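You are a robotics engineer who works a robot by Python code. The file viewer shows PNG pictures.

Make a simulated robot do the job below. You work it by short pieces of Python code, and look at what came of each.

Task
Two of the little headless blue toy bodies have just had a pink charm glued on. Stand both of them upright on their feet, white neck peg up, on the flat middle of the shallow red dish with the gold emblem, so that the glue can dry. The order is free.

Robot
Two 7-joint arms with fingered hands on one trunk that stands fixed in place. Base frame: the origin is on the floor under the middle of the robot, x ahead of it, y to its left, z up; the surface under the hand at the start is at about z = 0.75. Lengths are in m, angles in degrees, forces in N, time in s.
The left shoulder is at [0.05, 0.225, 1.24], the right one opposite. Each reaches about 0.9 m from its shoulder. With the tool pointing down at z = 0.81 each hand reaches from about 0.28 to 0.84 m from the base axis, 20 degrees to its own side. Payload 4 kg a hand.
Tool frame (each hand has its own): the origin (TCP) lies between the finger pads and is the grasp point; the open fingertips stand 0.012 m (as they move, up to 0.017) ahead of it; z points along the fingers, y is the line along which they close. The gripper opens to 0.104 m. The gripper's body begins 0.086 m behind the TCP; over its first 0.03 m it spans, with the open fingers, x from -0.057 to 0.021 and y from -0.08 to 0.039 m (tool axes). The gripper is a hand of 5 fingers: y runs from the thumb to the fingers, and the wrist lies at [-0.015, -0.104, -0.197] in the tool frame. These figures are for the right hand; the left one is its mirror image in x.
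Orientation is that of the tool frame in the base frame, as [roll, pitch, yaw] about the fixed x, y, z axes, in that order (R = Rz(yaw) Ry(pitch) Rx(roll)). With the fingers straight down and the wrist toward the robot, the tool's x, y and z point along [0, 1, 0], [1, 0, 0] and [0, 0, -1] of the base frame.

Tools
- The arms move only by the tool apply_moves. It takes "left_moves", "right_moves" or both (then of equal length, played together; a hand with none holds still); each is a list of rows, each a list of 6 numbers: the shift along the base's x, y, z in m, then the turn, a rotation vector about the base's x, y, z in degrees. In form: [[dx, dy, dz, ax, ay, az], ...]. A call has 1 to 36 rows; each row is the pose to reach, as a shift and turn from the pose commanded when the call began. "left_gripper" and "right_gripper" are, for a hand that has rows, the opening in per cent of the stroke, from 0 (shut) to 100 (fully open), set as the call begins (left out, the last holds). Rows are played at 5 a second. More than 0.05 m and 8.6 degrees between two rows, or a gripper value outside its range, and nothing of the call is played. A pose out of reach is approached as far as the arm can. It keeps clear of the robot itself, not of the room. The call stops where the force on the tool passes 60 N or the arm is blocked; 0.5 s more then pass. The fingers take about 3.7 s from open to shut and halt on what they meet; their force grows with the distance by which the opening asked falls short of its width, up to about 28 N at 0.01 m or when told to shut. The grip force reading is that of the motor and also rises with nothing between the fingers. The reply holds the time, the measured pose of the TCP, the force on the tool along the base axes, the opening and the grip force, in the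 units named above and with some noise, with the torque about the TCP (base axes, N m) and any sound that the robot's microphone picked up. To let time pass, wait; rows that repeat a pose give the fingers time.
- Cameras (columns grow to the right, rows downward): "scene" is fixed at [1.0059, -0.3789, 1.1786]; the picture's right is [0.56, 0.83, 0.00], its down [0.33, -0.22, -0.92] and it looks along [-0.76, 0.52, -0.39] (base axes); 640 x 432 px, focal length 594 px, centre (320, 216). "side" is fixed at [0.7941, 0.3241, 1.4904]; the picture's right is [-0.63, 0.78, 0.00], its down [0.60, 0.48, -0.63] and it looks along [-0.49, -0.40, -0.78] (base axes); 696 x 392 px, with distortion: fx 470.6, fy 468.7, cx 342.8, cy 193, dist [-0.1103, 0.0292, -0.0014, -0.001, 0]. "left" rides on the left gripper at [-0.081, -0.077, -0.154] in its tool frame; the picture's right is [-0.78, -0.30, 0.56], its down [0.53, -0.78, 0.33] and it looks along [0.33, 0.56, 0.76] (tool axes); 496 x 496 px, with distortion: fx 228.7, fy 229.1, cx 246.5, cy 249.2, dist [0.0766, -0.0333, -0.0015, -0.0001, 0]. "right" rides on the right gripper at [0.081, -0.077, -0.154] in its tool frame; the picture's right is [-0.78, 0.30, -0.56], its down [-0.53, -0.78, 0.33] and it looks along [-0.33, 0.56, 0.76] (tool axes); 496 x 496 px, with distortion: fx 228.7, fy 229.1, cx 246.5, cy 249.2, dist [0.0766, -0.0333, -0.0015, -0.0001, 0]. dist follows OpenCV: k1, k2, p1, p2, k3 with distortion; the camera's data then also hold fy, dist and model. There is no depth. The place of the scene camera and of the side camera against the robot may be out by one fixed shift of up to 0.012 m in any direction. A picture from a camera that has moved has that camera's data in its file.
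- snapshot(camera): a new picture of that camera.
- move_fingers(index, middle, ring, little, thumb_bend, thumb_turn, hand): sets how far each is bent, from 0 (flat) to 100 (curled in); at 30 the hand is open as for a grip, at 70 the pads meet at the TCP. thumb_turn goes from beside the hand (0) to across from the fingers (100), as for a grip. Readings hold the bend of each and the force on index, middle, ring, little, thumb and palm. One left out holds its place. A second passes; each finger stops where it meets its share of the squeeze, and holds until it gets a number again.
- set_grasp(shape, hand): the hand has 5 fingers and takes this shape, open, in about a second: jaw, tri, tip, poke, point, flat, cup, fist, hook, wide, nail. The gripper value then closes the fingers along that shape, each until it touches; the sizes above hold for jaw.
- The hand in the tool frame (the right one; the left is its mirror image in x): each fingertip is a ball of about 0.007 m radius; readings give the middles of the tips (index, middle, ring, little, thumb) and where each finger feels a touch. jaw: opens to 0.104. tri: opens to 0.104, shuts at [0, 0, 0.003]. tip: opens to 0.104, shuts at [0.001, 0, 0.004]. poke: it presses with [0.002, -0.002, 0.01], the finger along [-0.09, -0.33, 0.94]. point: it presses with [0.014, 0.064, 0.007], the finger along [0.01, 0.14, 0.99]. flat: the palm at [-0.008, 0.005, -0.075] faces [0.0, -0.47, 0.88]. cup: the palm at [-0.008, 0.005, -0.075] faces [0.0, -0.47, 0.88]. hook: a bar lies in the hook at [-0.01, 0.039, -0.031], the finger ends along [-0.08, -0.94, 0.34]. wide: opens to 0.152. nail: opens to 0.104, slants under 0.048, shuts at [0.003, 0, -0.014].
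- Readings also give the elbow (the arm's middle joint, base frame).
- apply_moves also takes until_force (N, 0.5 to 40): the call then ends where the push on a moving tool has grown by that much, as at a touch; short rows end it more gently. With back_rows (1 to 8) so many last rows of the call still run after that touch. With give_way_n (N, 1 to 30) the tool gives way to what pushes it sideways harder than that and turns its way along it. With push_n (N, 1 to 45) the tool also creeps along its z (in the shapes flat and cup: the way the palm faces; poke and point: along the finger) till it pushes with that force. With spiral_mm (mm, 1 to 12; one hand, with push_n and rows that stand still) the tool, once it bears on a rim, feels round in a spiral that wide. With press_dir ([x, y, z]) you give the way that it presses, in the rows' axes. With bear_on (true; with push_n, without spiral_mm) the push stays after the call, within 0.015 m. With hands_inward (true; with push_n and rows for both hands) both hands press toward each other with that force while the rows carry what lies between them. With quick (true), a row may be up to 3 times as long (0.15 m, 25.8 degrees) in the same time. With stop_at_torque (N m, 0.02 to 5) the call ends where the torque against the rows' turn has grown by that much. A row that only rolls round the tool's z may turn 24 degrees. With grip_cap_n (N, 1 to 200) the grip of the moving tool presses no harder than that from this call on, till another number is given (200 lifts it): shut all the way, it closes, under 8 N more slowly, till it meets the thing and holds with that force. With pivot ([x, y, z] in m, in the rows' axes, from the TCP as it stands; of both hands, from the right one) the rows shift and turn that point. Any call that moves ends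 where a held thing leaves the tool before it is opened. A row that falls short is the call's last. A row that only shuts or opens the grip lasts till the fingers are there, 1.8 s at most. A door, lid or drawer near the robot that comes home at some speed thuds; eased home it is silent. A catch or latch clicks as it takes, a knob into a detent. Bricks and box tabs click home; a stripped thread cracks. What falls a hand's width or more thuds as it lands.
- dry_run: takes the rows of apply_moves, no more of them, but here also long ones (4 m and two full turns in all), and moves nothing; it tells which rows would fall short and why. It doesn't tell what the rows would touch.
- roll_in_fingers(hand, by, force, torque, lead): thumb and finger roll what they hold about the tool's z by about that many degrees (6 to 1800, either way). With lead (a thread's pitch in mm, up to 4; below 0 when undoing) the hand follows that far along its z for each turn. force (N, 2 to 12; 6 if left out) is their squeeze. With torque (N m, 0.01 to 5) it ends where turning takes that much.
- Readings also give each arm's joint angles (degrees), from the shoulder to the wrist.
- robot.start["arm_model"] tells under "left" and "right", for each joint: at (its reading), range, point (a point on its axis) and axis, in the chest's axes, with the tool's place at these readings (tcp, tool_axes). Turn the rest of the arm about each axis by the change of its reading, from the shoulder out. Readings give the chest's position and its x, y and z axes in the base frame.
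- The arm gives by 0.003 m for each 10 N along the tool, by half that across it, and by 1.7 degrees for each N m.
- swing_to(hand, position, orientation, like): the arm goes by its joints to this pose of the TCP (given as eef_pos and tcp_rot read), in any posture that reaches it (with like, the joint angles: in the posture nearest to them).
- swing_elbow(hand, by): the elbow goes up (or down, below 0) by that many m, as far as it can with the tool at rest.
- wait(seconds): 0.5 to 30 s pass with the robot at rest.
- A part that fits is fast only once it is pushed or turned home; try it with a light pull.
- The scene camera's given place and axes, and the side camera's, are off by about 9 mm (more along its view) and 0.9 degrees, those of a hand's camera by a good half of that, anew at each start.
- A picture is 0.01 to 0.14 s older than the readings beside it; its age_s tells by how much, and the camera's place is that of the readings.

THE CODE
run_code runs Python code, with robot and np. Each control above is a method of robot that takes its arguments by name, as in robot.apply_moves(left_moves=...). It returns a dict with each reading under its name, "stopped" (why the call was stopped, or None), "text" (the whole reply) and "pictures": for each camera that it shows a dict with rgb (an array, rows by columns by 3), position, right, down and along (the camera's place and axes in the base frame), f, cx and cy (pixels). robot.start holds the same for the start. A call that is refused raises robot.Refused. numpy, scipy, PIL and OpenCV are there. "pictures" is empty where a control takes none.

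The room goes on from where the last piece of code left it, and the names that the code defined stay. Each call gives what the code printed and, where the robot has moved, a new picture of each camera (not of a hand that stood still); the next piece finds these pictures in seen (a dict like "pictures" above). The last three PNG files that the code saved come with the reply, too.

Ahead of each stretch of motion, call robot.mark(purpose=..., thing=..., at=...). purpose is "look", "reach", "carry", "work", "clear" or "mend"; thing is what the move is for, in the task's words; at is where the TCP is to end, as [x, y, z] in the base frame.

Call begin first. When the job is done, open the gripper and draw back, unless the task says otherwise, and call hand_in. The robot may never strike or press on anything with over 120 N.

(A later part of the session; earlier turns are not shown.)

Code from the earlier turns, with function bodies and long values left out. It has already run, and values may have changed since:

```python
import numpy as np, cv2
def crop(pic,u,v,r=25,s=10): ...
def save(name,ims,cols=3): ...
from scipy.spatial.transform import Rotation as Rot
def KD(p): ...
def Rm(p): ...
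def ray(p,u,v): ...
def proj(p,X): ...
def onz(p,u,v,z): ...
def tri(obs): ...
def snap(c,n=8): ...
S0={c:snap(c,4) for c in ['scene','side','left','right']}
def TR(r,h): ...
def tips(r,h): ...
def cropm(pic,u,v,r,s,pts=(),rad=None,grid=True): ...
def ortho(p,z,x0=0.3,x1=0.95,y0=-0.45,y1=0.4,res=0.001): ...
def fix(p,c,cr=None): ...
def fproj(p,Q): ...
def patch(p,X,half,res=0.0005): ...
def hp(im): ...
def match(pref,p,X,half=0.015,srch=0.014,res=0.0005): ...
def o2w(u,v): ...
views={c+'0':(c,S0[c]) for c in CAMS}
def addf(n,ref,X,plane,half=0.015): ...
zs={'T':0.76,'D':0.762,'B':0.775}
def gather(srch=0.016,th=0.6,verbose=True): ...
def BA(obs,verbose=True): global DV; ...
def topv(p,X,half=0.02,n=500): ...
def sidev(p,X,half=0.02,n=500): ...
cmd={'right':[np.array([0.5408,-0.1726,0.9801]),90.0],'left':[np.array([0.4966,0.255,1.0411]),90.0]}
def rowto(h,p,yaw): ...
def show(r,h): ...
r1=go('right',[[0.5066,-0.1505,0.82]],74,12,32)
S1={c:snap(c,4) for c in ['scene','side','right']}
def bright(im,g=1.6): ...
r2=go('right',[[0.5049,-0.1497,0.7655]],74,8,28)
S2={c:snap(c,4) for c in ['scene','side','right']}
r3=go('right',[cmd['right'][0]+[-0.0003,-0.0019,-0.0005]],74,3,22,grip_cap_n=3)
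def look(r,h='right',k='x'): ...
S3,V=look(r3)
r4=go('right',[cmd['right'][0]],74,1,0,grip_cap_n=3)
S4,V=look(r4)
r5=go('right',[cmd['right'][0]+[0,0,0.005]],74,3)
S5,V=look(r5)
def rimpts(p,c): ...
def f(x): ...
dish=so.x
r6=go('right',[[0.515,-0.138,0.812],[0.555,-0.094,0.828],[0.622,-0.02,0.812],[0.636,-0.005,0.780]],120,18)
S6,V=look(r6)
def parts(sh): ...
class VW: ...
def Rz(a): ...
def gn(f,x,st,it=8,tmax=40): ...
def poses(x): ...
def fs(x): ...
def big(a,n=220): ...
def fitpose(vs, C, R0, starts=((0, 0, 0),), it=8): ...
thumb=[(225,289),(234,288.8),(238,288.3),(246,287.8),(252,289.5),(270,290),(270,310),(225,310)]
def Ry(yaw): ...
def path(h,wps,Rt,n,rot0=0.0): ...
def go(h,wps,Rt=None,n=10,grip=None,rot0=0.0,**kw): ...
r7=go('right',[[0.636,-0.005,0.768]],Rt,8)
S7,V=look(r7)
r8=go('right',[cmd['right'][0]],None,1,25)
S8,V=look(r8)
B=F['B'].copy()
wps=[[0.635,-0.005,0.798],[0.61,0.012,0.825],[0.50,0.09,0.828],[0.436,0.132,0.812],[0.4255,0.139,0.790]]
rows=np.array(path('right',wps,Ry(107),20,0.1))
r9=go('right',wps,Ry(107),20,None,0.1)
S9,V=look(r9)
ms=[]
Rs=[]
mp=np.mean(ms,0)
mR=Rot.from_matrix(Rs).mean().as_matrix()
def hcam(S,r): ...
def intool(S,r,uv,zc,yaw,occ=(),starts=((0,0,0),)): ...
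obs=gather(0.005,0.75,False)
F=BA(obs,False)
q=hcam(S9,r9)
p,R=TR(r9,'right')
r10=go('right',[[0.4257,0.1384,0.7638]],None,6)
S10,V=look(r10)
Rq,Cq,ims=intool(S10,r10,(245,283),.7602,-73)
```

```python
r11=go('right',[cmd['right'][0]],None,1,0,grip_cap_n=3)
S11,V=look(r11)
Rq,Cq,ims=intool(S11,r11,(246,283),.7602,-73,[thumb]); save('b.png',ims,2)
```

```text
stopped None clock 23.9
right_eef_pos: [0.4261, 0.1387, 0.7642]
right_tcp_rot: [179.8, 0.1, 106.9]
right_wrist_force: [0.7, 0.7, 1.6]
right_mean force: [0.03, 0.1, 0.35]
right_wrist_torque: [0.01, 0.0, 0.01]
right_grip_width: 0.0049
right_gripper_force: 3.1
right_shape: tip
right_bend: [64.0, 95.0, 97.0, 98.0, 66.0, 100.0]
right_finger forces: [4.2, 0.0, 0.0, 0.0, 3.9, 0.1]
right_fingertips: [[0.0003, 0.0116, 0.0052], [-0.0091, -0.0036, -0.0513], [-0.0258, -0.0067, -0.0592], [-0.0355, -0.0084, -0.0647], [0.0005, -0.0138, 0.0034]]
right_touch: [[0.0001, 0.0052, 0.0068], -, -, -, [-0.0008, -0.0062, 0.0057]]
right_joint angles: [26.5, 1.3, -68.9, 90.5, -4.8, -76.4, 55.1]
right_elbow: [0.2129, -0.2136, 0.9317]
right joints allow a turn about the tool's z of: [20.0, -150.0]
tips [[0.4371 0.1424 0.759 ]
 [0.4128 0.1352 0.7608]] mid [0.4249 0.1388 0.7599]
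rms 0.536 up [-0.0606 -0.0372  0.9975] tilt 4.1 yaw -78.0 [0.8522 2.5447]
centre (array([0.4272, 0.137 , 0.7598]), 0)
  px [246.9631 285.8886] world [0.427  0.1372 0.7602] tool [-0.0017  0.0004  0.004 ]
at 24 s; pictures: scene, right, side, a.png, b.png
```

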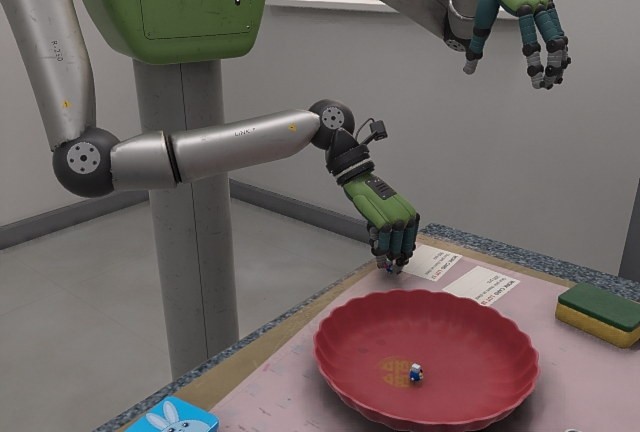

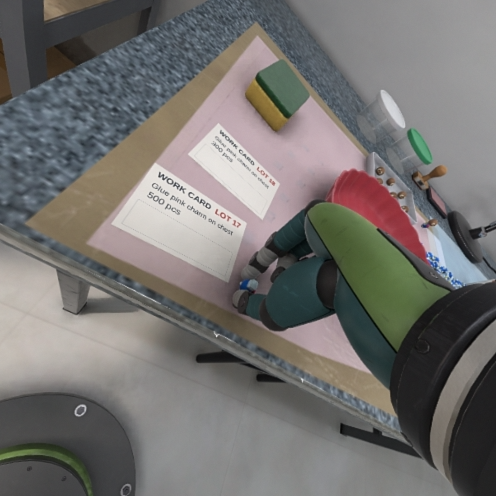

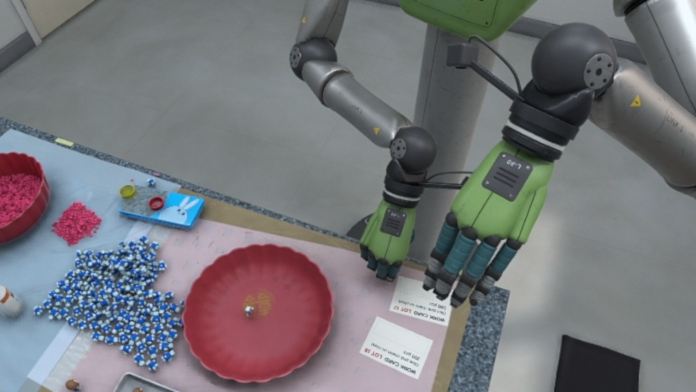

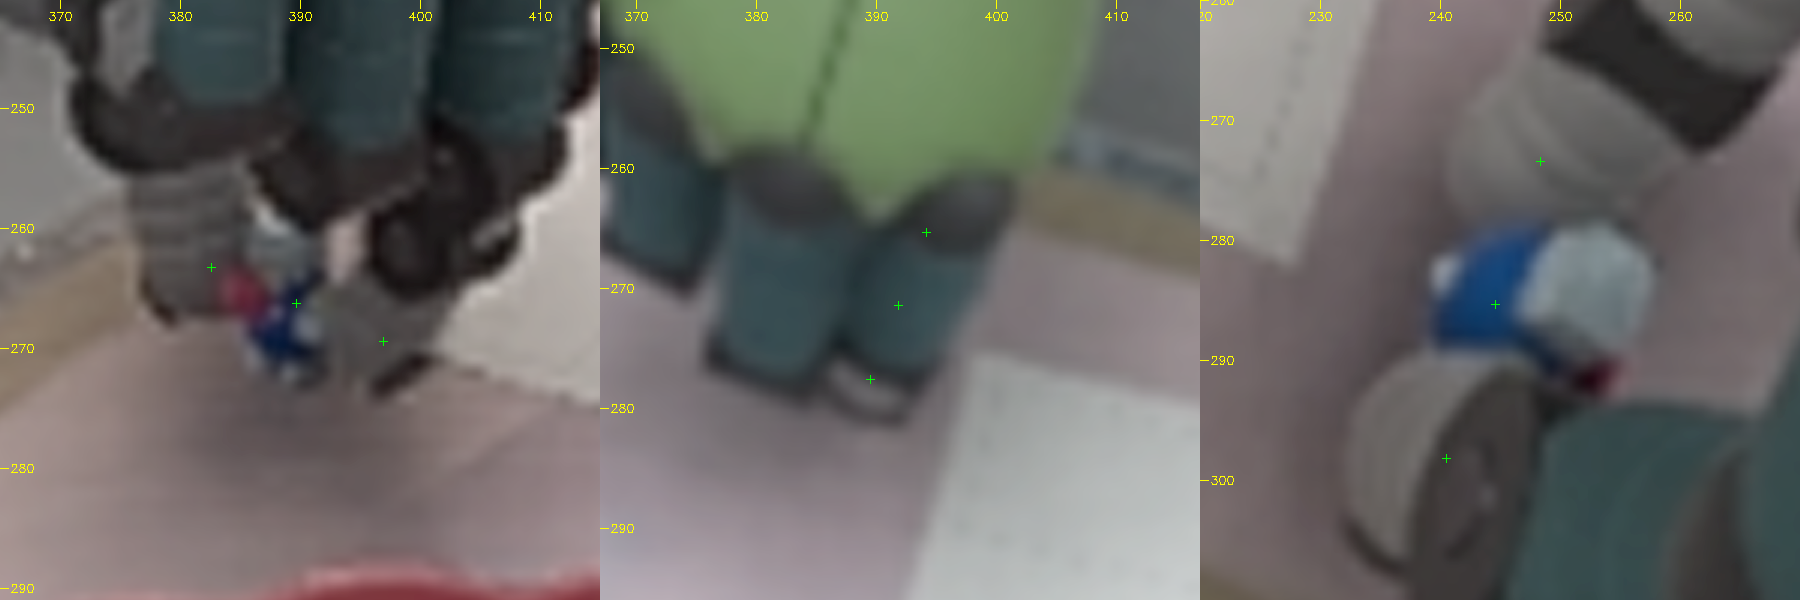

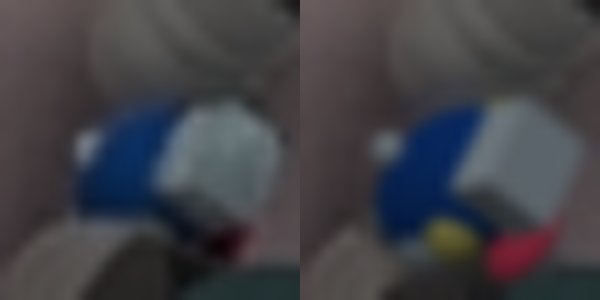

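```python
robot.mark(purpose='carry',thing='second blue toy body with pink charm',at=[0.619,0.035,0.767])
r12=go('right',[[0.430,0.136,0.79],[0.47,0.115,0.822],[0.53,0.083,0.828],[0.603,0.044,0.812],[0.619,0.035,0.778]],Ry(115),20,None,0.1)
S12,V=look(r12)
p12,R12=TR(r12,'right')
thumb2=[(225,292),(234,291.5),(238,289),(246,288.5),(250,292.5),(270,293),(270,310),(225,310)]
Rq,Cq,ims=intool(S12,r12,(247,285.5),p12[2]-.004,-70,[thumb2],[(0,0,0),(4,-4,0)]); save('b.png',ims,2)
```

```text
stopped None clock 28.2
right_eef_pos: [0.6189, 0.0342, 0.7782]
right_tcp_rot: [-179.9, 0.1, 114.6]
right_wrist_force: [0.5, -0.1, 1.2]
right_wrist_torque: [0.02, 0.0, 0.04]
right_grip_width: 0.0048
right_gripper_force: 3.4
right_shape: tip
right_bend: [65.0, 96.0, 99.0, 99.0, 66.0, 100.0]
right_finger forces: [3.6, 0.0, 0.0, 0.0, 3.4, 0.0]
right_fingertips: [[0.0008, 0.0096, 0.005], [-0.0094, -0.0039, -0.0521], [-0.0245, -0.0063, -0.0607], [-0.0361, -0.0077, -0.0662], [0.0005, -0.0138, 0.0034]]
right_touch: [[-0.0008, 0.0053, 0.0054], -, -, -, [-0.0014, -0.0071, 0.0057]]
right_joint angles: [41.9, 6.9, -55.7, 68.4, 21.8, -56.5, 25.7]
right_elbow: [0.2915, -0.2515, 0.9861]
right joints allow a turn about the tool's z of: [70.0, -70.0]
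tips [[0.6273 0.0389 0.7732]
 [0.6061 0.0289 0.7748]] mid [0.6167 0.0339 0.774 ]
rms 0.671 up [-0.0257 -0.0261  0.9993] tilt 2.1 yaw -68.1 [-0.3815  1.0331]
rms 0.673 up [-0.0401 -0.0188  0.999 ] tilt 2.5 yaw -68.0 [-0.2835  0.9922]
centre (array([0.6195, 0.0324, 0.7737]), 0)
  px [246.5681 286.6749] world [0.6191 0.0325 0.7742] tool [-0.0016 -0.0005  0.004 ]
at 28 s; pictures: scene, right, side, a.png, b.png
```

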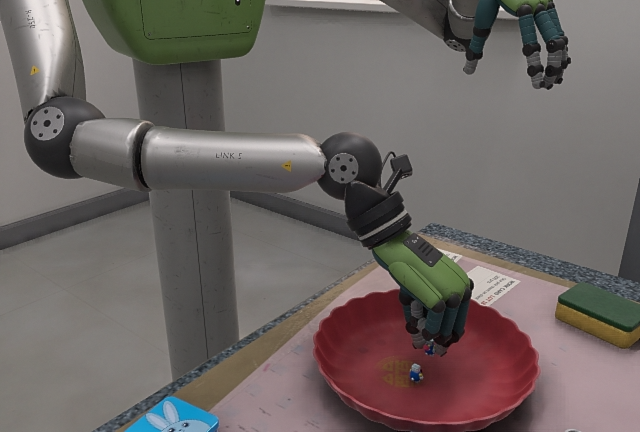

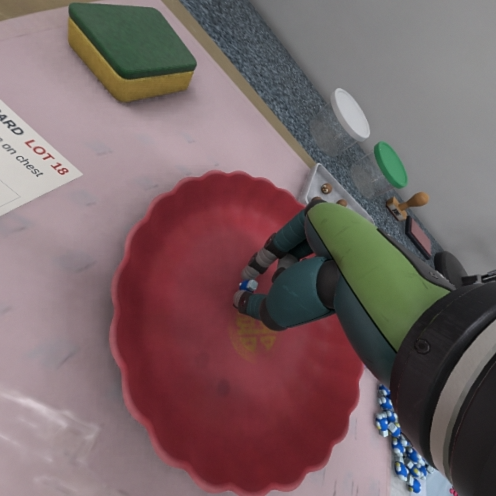

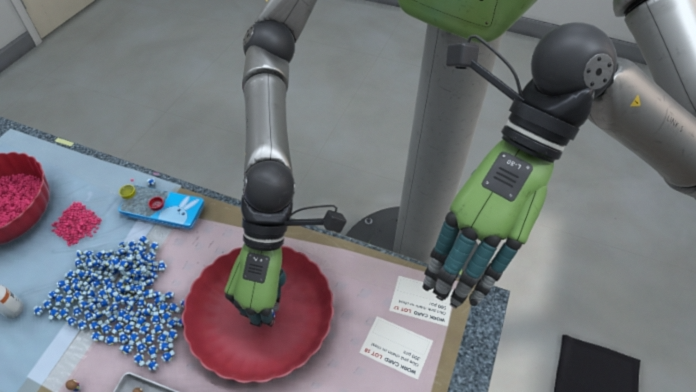

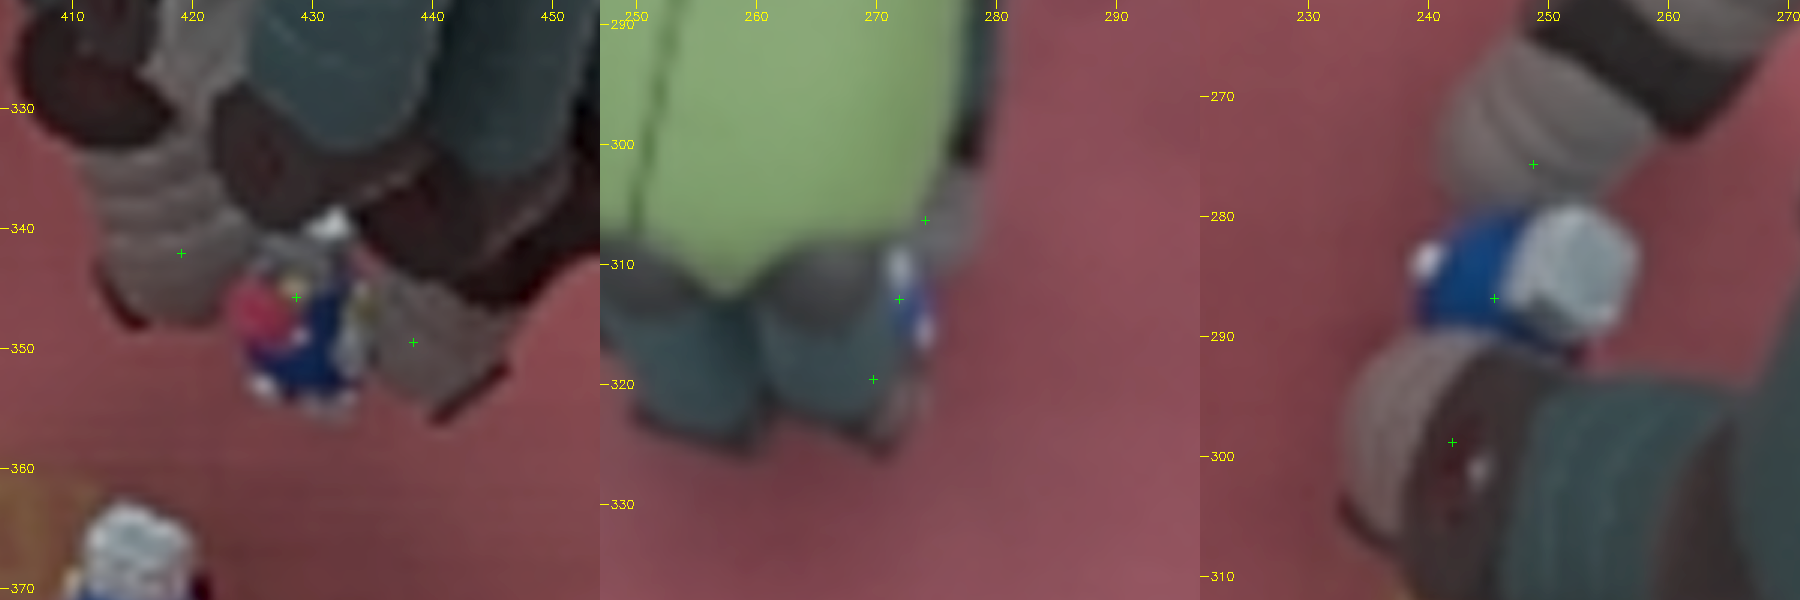

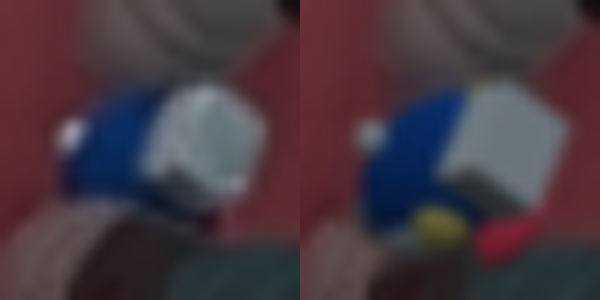

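```python
qs=fix(S12['scene'],'scene'); qr=hcam(S12,r12); C=tri([(qs,429.3,347.3),(qr,246.6,286.6)])[0]
vsn=VW(qs,C,11,.45,[[(410,330),(445,330),(445,345),(436,343),(433.5,338.5),(429,339.5),(424,340),(410,340)]])
Rb,Cb,ims=fitpose([VW(qr,C,13,.55,[thumb2]),vsn],C,Rz(-68),[(0,0,0),(3,-3,0)]); print('feet over floor',Cb[2]-.01-zs['D']); save('b.png',ims,2)
if Rb[2,2]>np.cos(np.radians(6)):
    r13=go('right',[[0.619,0.035,0.7668]],None,6)
    S13,V=look(r13)
```

```text
rms 0.927 up [-0.0456 -0.0279  0.9986] tilt 3.1 yaw -66.9 [ 0.0688 -0.0808  0.5374 -0.4494]
rms 0.936 up [-0.0417 -0.0324  0.9986] tilt 3.0 yaw -67.8 [ 0.0576 -0.0598  0.6078 -0.4157]
centre (array([0.6193, 0.0328, 0.7745]), [np.float64(0.0002593788239834282), np.float64(0.00025937882398341145)])
feet over floor 0.010546518583456788
stopped None clock 29.5
right_eef_pos: [0.6186, 0.0354, 0.7682]
right_tcp_rot: [-179.9, 0.1, 114.6]
right_wrist_force: [0.2, -0.1, 2.4]
right_wrist_torque: [-0.01, -0.01, -0.02]
right_grip_width: 0.0039
right_gripper_force: 3.1
right_shape: tip
right_bend: [65.0, 96.0, 99.0, 99.0, 67.0, 100.0]
right_finger forces: [4.0, 0.0, 0.0, 0.0, 4.2, 0.0]
right_fingertips: [[0.0008, 0.0096, 0.005], [-0.0094, -0.0039, -0.0521], [-0.0245, -0.0063, -0.0607], [-0.0361, -0.0077, -0.0662], [0.0007, -0.0144, 0.004]]
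right_touch: [[-0.0004, 0.0044, 0.0062], -, -, -, [0.0003, -0.0082, 0.0059]]
right_joint angles: [41.5, 6.4, -55.8, 66.8, 21.4, -55.0, 25.5]
right_elbow: [0.289, -0.2476, 0.9846]
right joints allow a turn about the tool's z of: [70.0, -70.0]
tips [[0.627  0.0401 0.7632]
 [0.6052 0.03   0.7642]] mid [0.6161 0.0351 0.7637]
at 30 s; pictures: scene, right, side, b.png, a.png
```

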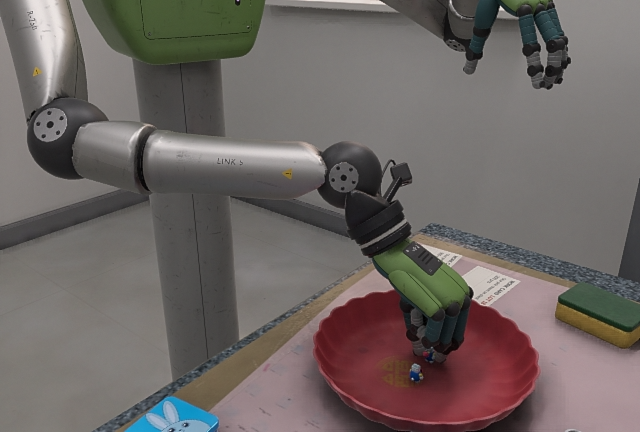

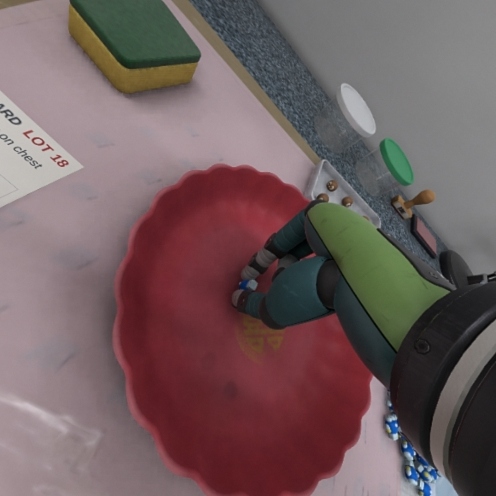

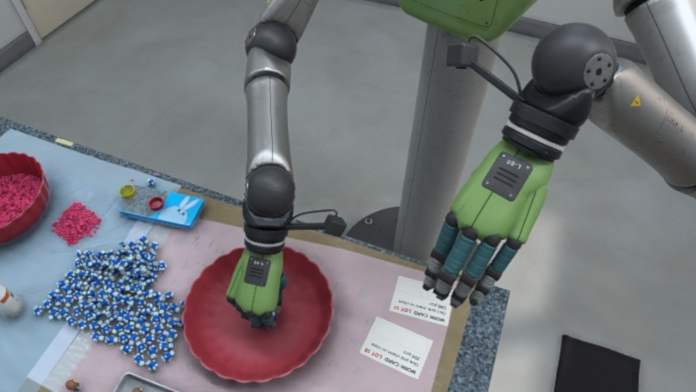

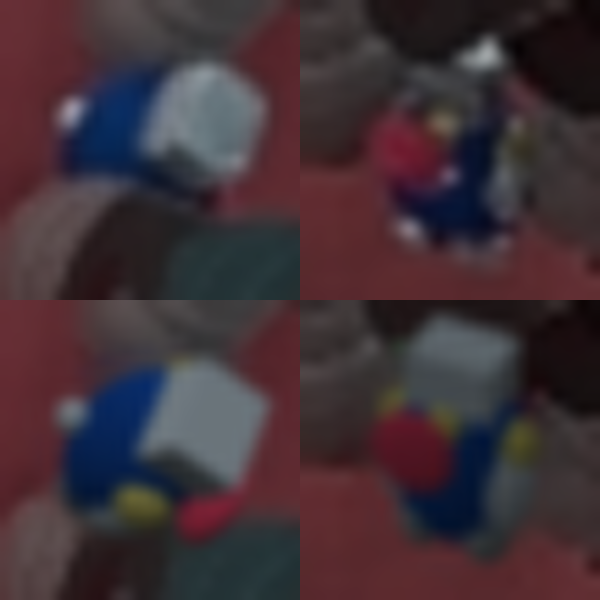

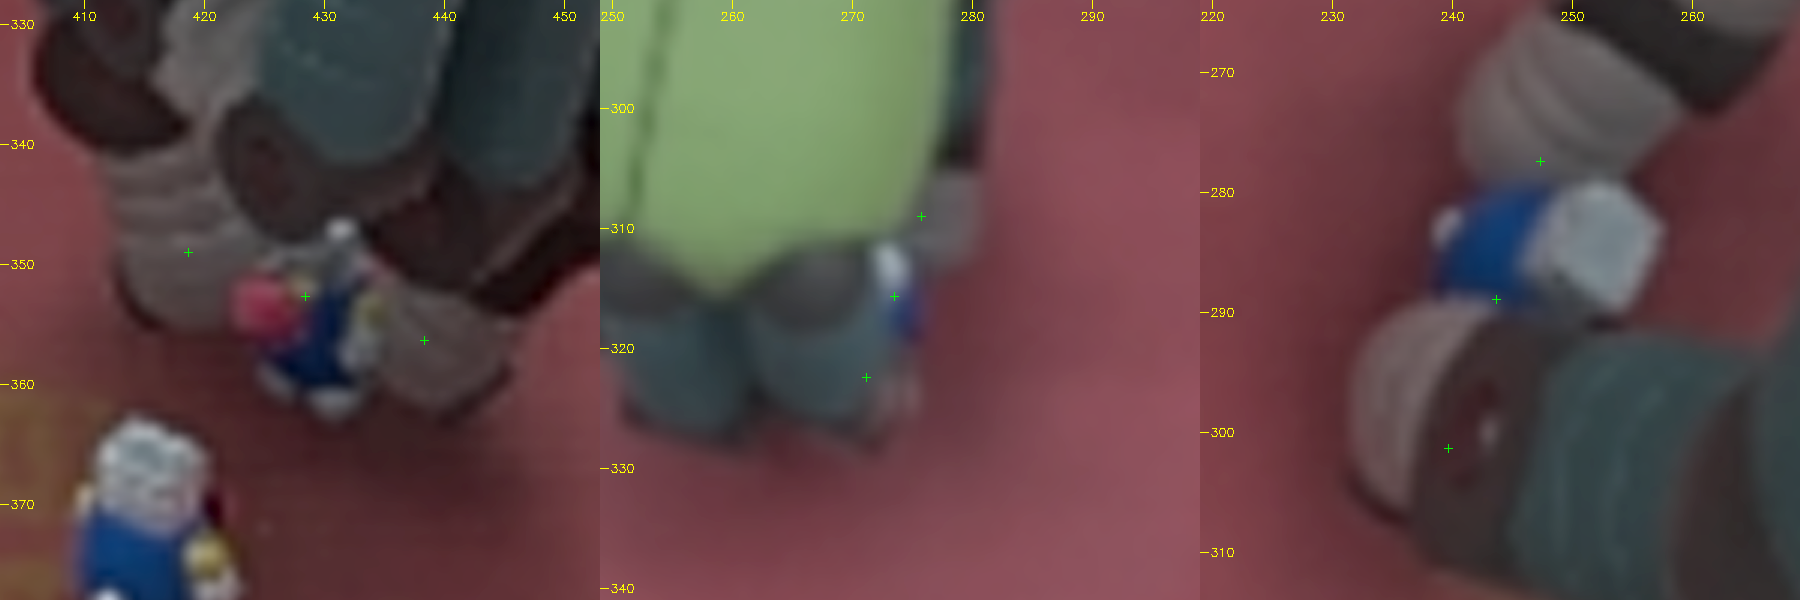

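```python
qs=fix(S13['scene'],'scene'); qr=hcam(S13,r13); C=tri([(qs,429.3,354.3),(qr,246.8,286.6)])[0]
vsn=VW(qs,C,11,.45,[[(410,337),(445,337),(445,352),(436,350),(433.5,345.5),(429,348),(424,348),(410,347)],[(410,361),(421,361),(421,370),(410,370)]])
Rb,Cb,ims=fitpose([VW(qr,C,13,.55,[thumb2]),vsn],C,Rz(-68),[(0,0,0),(4,-3,0)]); print('feet over floor',Cb[2]-.01-zs['D']); save('b.png',ims,2)
if Rb[2,2]>np.cos(np.radians(6)):
    robot.mark(purpose='clear',thing='second blue toy body with pink charm',at=[0.619,0.035,0.767])
    r14=go('right',[cmd['right'][0]],None,1,25)
    S14,V=look(r14)
```

```text
rms 0.812 up [-0.0555 -0.0628  0.9965] tilt 4.8 yaw -69.5 [-0.5328 -0.5381  0.1977 -0.3989]
rms 0.813 up [-0.0552 -0.0611  0.9966] tilt 4.7 yaw -69.5 [-0.5427 -0.5779  0.1691 -0.4634]
centre (array([0.6189, 0.0342, 0.764 ]), [np.float64(0.00012852558602068854), np.float64(0.00012852558602065187)])
feet over floor 0.00010531966613869237
stopped None clock 31.0
right_eef_pos: [0.6188, 0.0354, 0.7669]
right_tcp_rot: [-179.9, 0.1, 114.6]
right_wrist_force: [-0.8, 0.0, 0.0]
right_mean force: [-0.03, 0.08, 0.51]
right_wrist_torque: [0.01, 0.02, 0.02]
right_grip_width: 0.0269
right_gripper_force: 0.1
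right_shape: tip
right_bend: [59.0, 94.0, 96.0, 97.0, 59.0, 100.0]
right_finger forces: [0.0, 0.0, 0.0, 0.0, 0.0, 0.1]
right_fingertips: [[0.0003, 0.0199, 0.0038], [-0.009, -0.0043, -0.048], [-0.0251, -0.0064, -0.0557], [-0.0368, -0.0082, -0.0631], [-0.0002, -0.0208, 0.0027]]
right_joint angles: [41.5, 6.4, -55.8, 66.8, 21.4, -54.9, 25.5]
right_elbow: [0.289, -0.2476, 0.9846]
right joints allow a turn about the tool's z of: [70.0, -70.0]
tips [[0.6368 0.0439 0.7631]
 [0.6    0.0266 0.7642]] mid [0.6184 0.0353 0.7637]
at 31 s; pictures: scene, right, side, b.png, a.png
```

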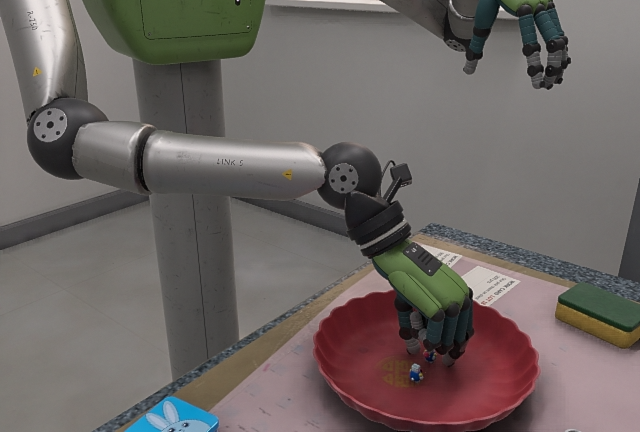

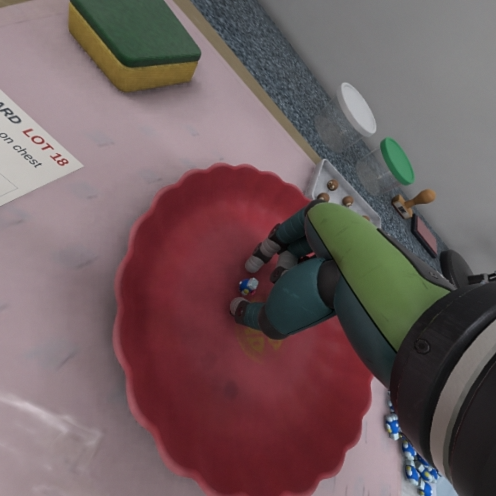

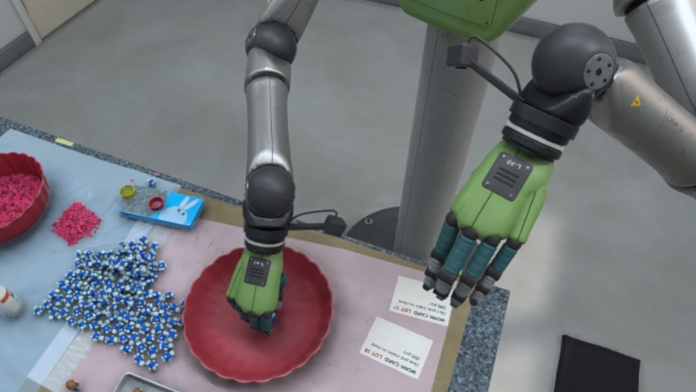

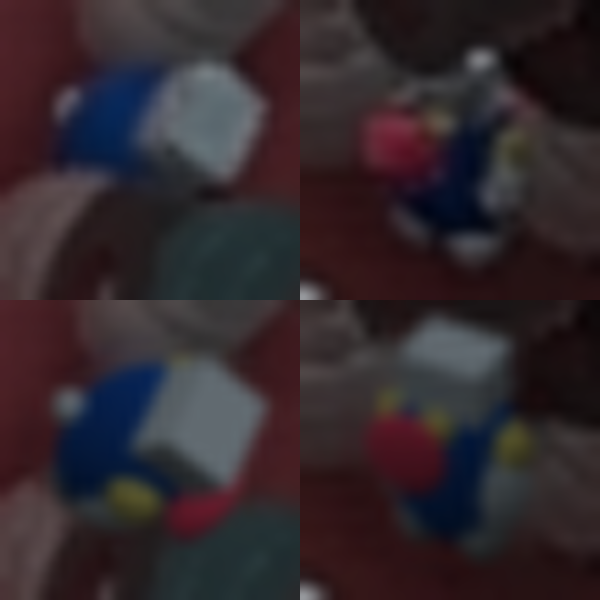

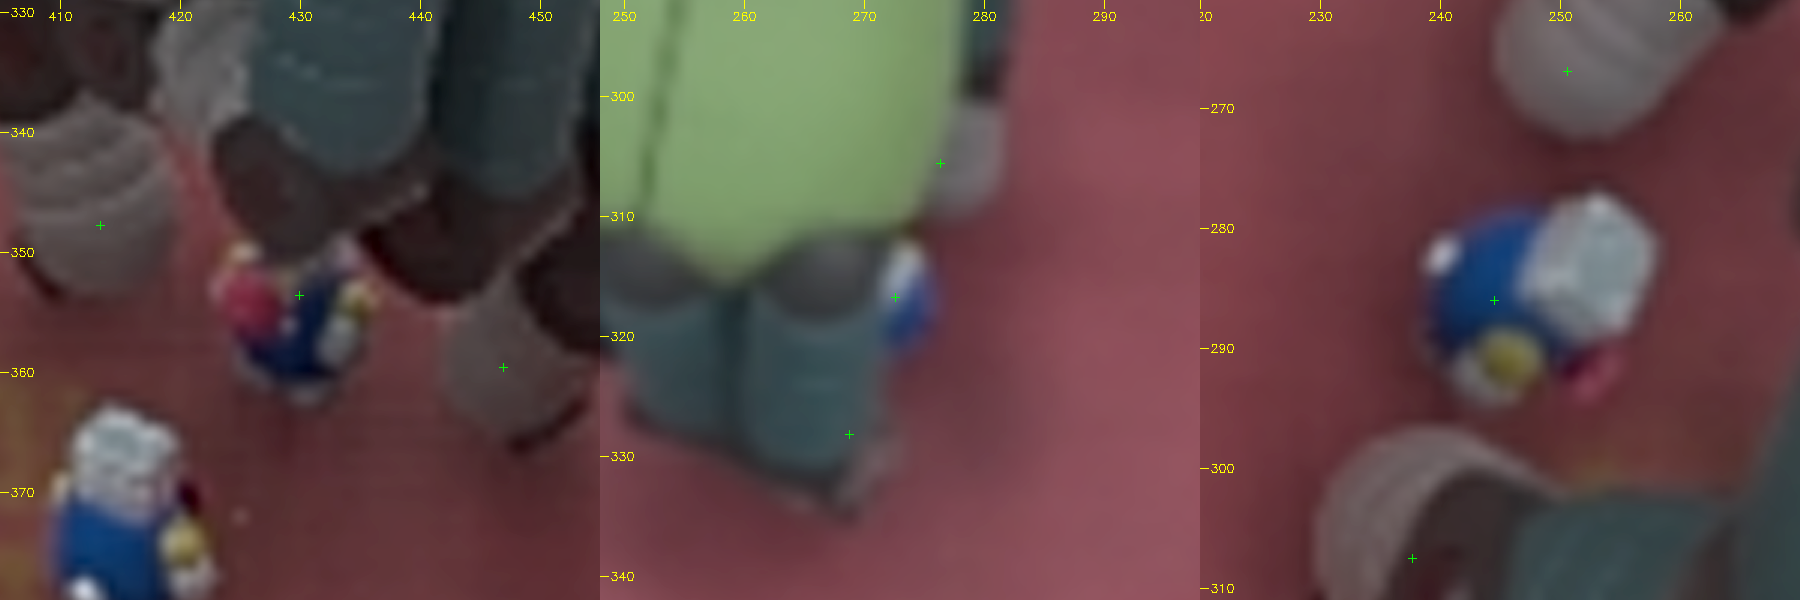

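```python
robot.mark(purpose='clear',thing='second blue toy body with pink charm',at=[0.54,-0.12,0.94])
r15=go('right',[[0.619,0.035,0.81],[0.60,0.0,0.88],[0.54,-0.12,0.94]],Ry(95),14,100,0.2)
SF={c:snap(c,6) for c in ['scene','side','right']}; V={c:fix(SF[c],c) for c in SF}
for C,y in((np.array([.636,-.003,.7635]),110),(np.array([.619,.0345,.764]),-69)):
    Rb,Cb,_=fitpose([VW(V['scene'],C,12,.45),VW(V['side'],C,8,.7),VW(V['right'],C,13,.55)],C,Rz(y)); print('from dish centre',np.linalg.norm(Cb[:2]-dish[:2]))
m=np.array([.627,.016,.764])
save('a.png',[bright(cropm(V[c],*np.round(fproj(V[c],m)[0]),30,10),1.2) for c in V])
save('b.png',[S0['side']['rgb'],SF['side']['rgb']],2)
```

```text
stopped None clock 34.2
right_eef_pos: [0.5399, -0.1185, 0.9409]
right_tcp_rot: [180.0, 0.0, 95.2]
right_wrist_force: [-0.2, -0.5, -0.5]
right_wrist_torque: [0.02, 0.0, 0.02]
right_grip_width: 0.097
right_gripper_force: 0.1
right_shape: tip
right_bend: [30.0, 93.0, 95.0, 96.0, 35.0, 97.0]
right_finger forces: [0.0, 0.0, 0.0, 0.1, 0.0, 0.1]
right_fingertips: [[0.0, 0.0577, 0.0022], [-0.0089, -0.0043, -0.0466], [-0.025, -0.007, -0.0546], [-0.0368, -0.0082, -0.062], [-0.0003, -0.0603, 0.0012]]
right_joint angles: [38.2, 29.2, -43.2, 112.9, 23.9, -90.3, 43.7]
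right_elbow: [0.2566, -0.3844, 1.0065]
right joints allow a turn about the tool's z of: [40.0, -220.0]
rms 0.761 up [0.0103 0.0003 0.9999] tilt 0.6 yaw 106.8 [-0.5648 -0.1983 -0.1096 -0.2501  0.3742 -1.1469]
centre (array([ 0.6362, -0.0031,  0.7643]), [np.float64(0.0007397236112527029), np.float64(0.00023370018399376758), np.float64(0.0007258771362797417)])
from dish centre 0.018628966006030437
rms 0.834 up [-0.0069 -0.0034  1.    ] tilt 0.4 yaw -69.9 [ 0.0433  0.4105 -0.1143  0.6632  0.3251 -1.4643]
centre (array([0.6198, 0.0348, 0.7642]), [np.float64(0.0007517319544725358), np.float64(0.00025351203607224335), np.float64(0.0007135756331328096)])
from dish centre 0.02267054871785471
at 42 s; pictures: scene, right, side, a.png, b.png
```

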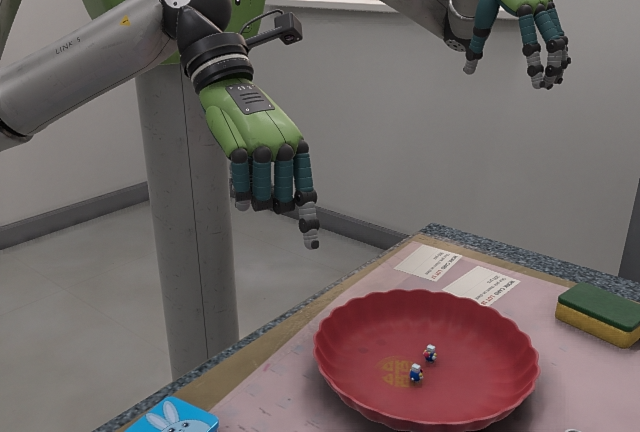

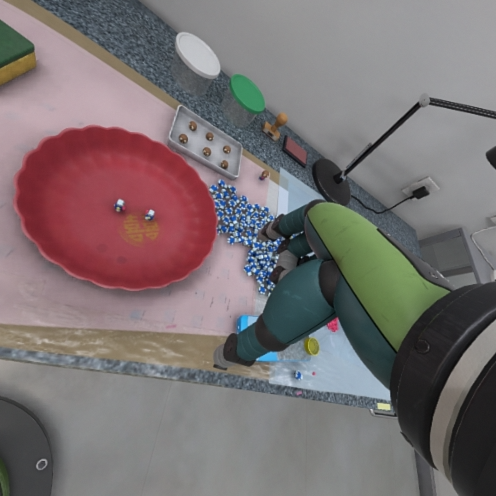

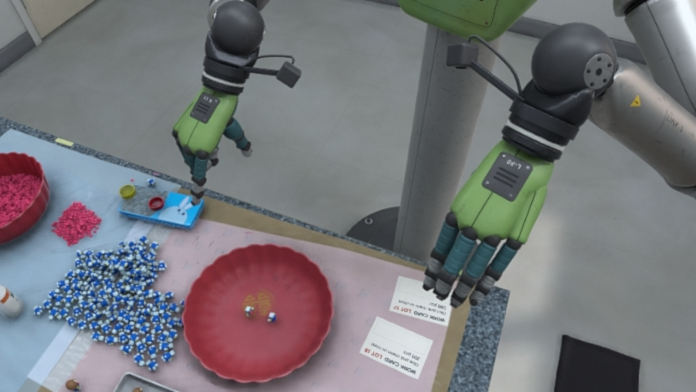

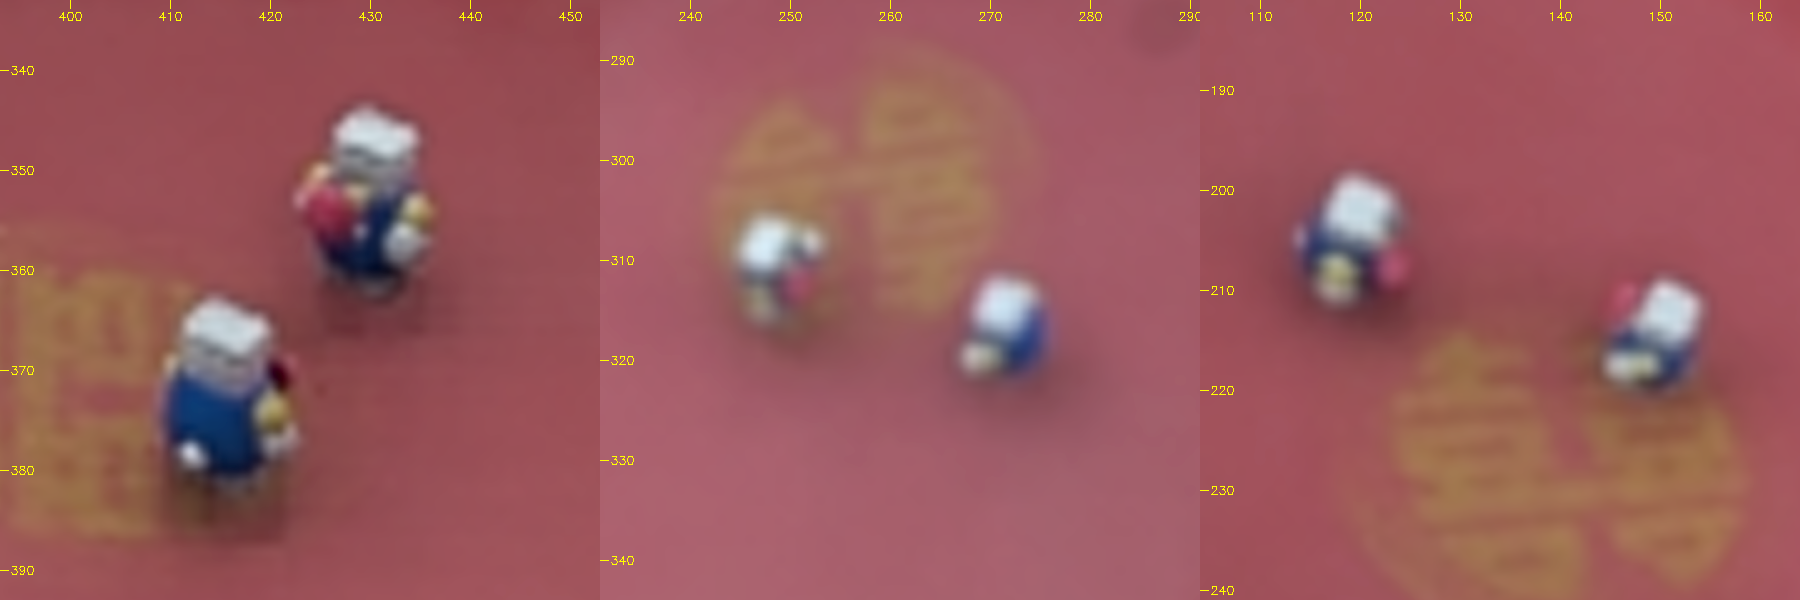

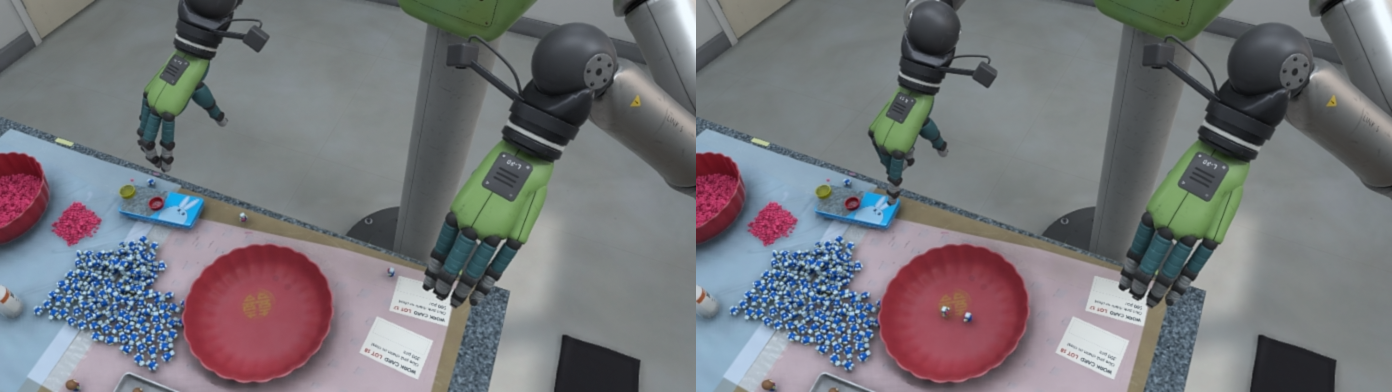

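Request:
hand_in()

```text
Handed in.
```

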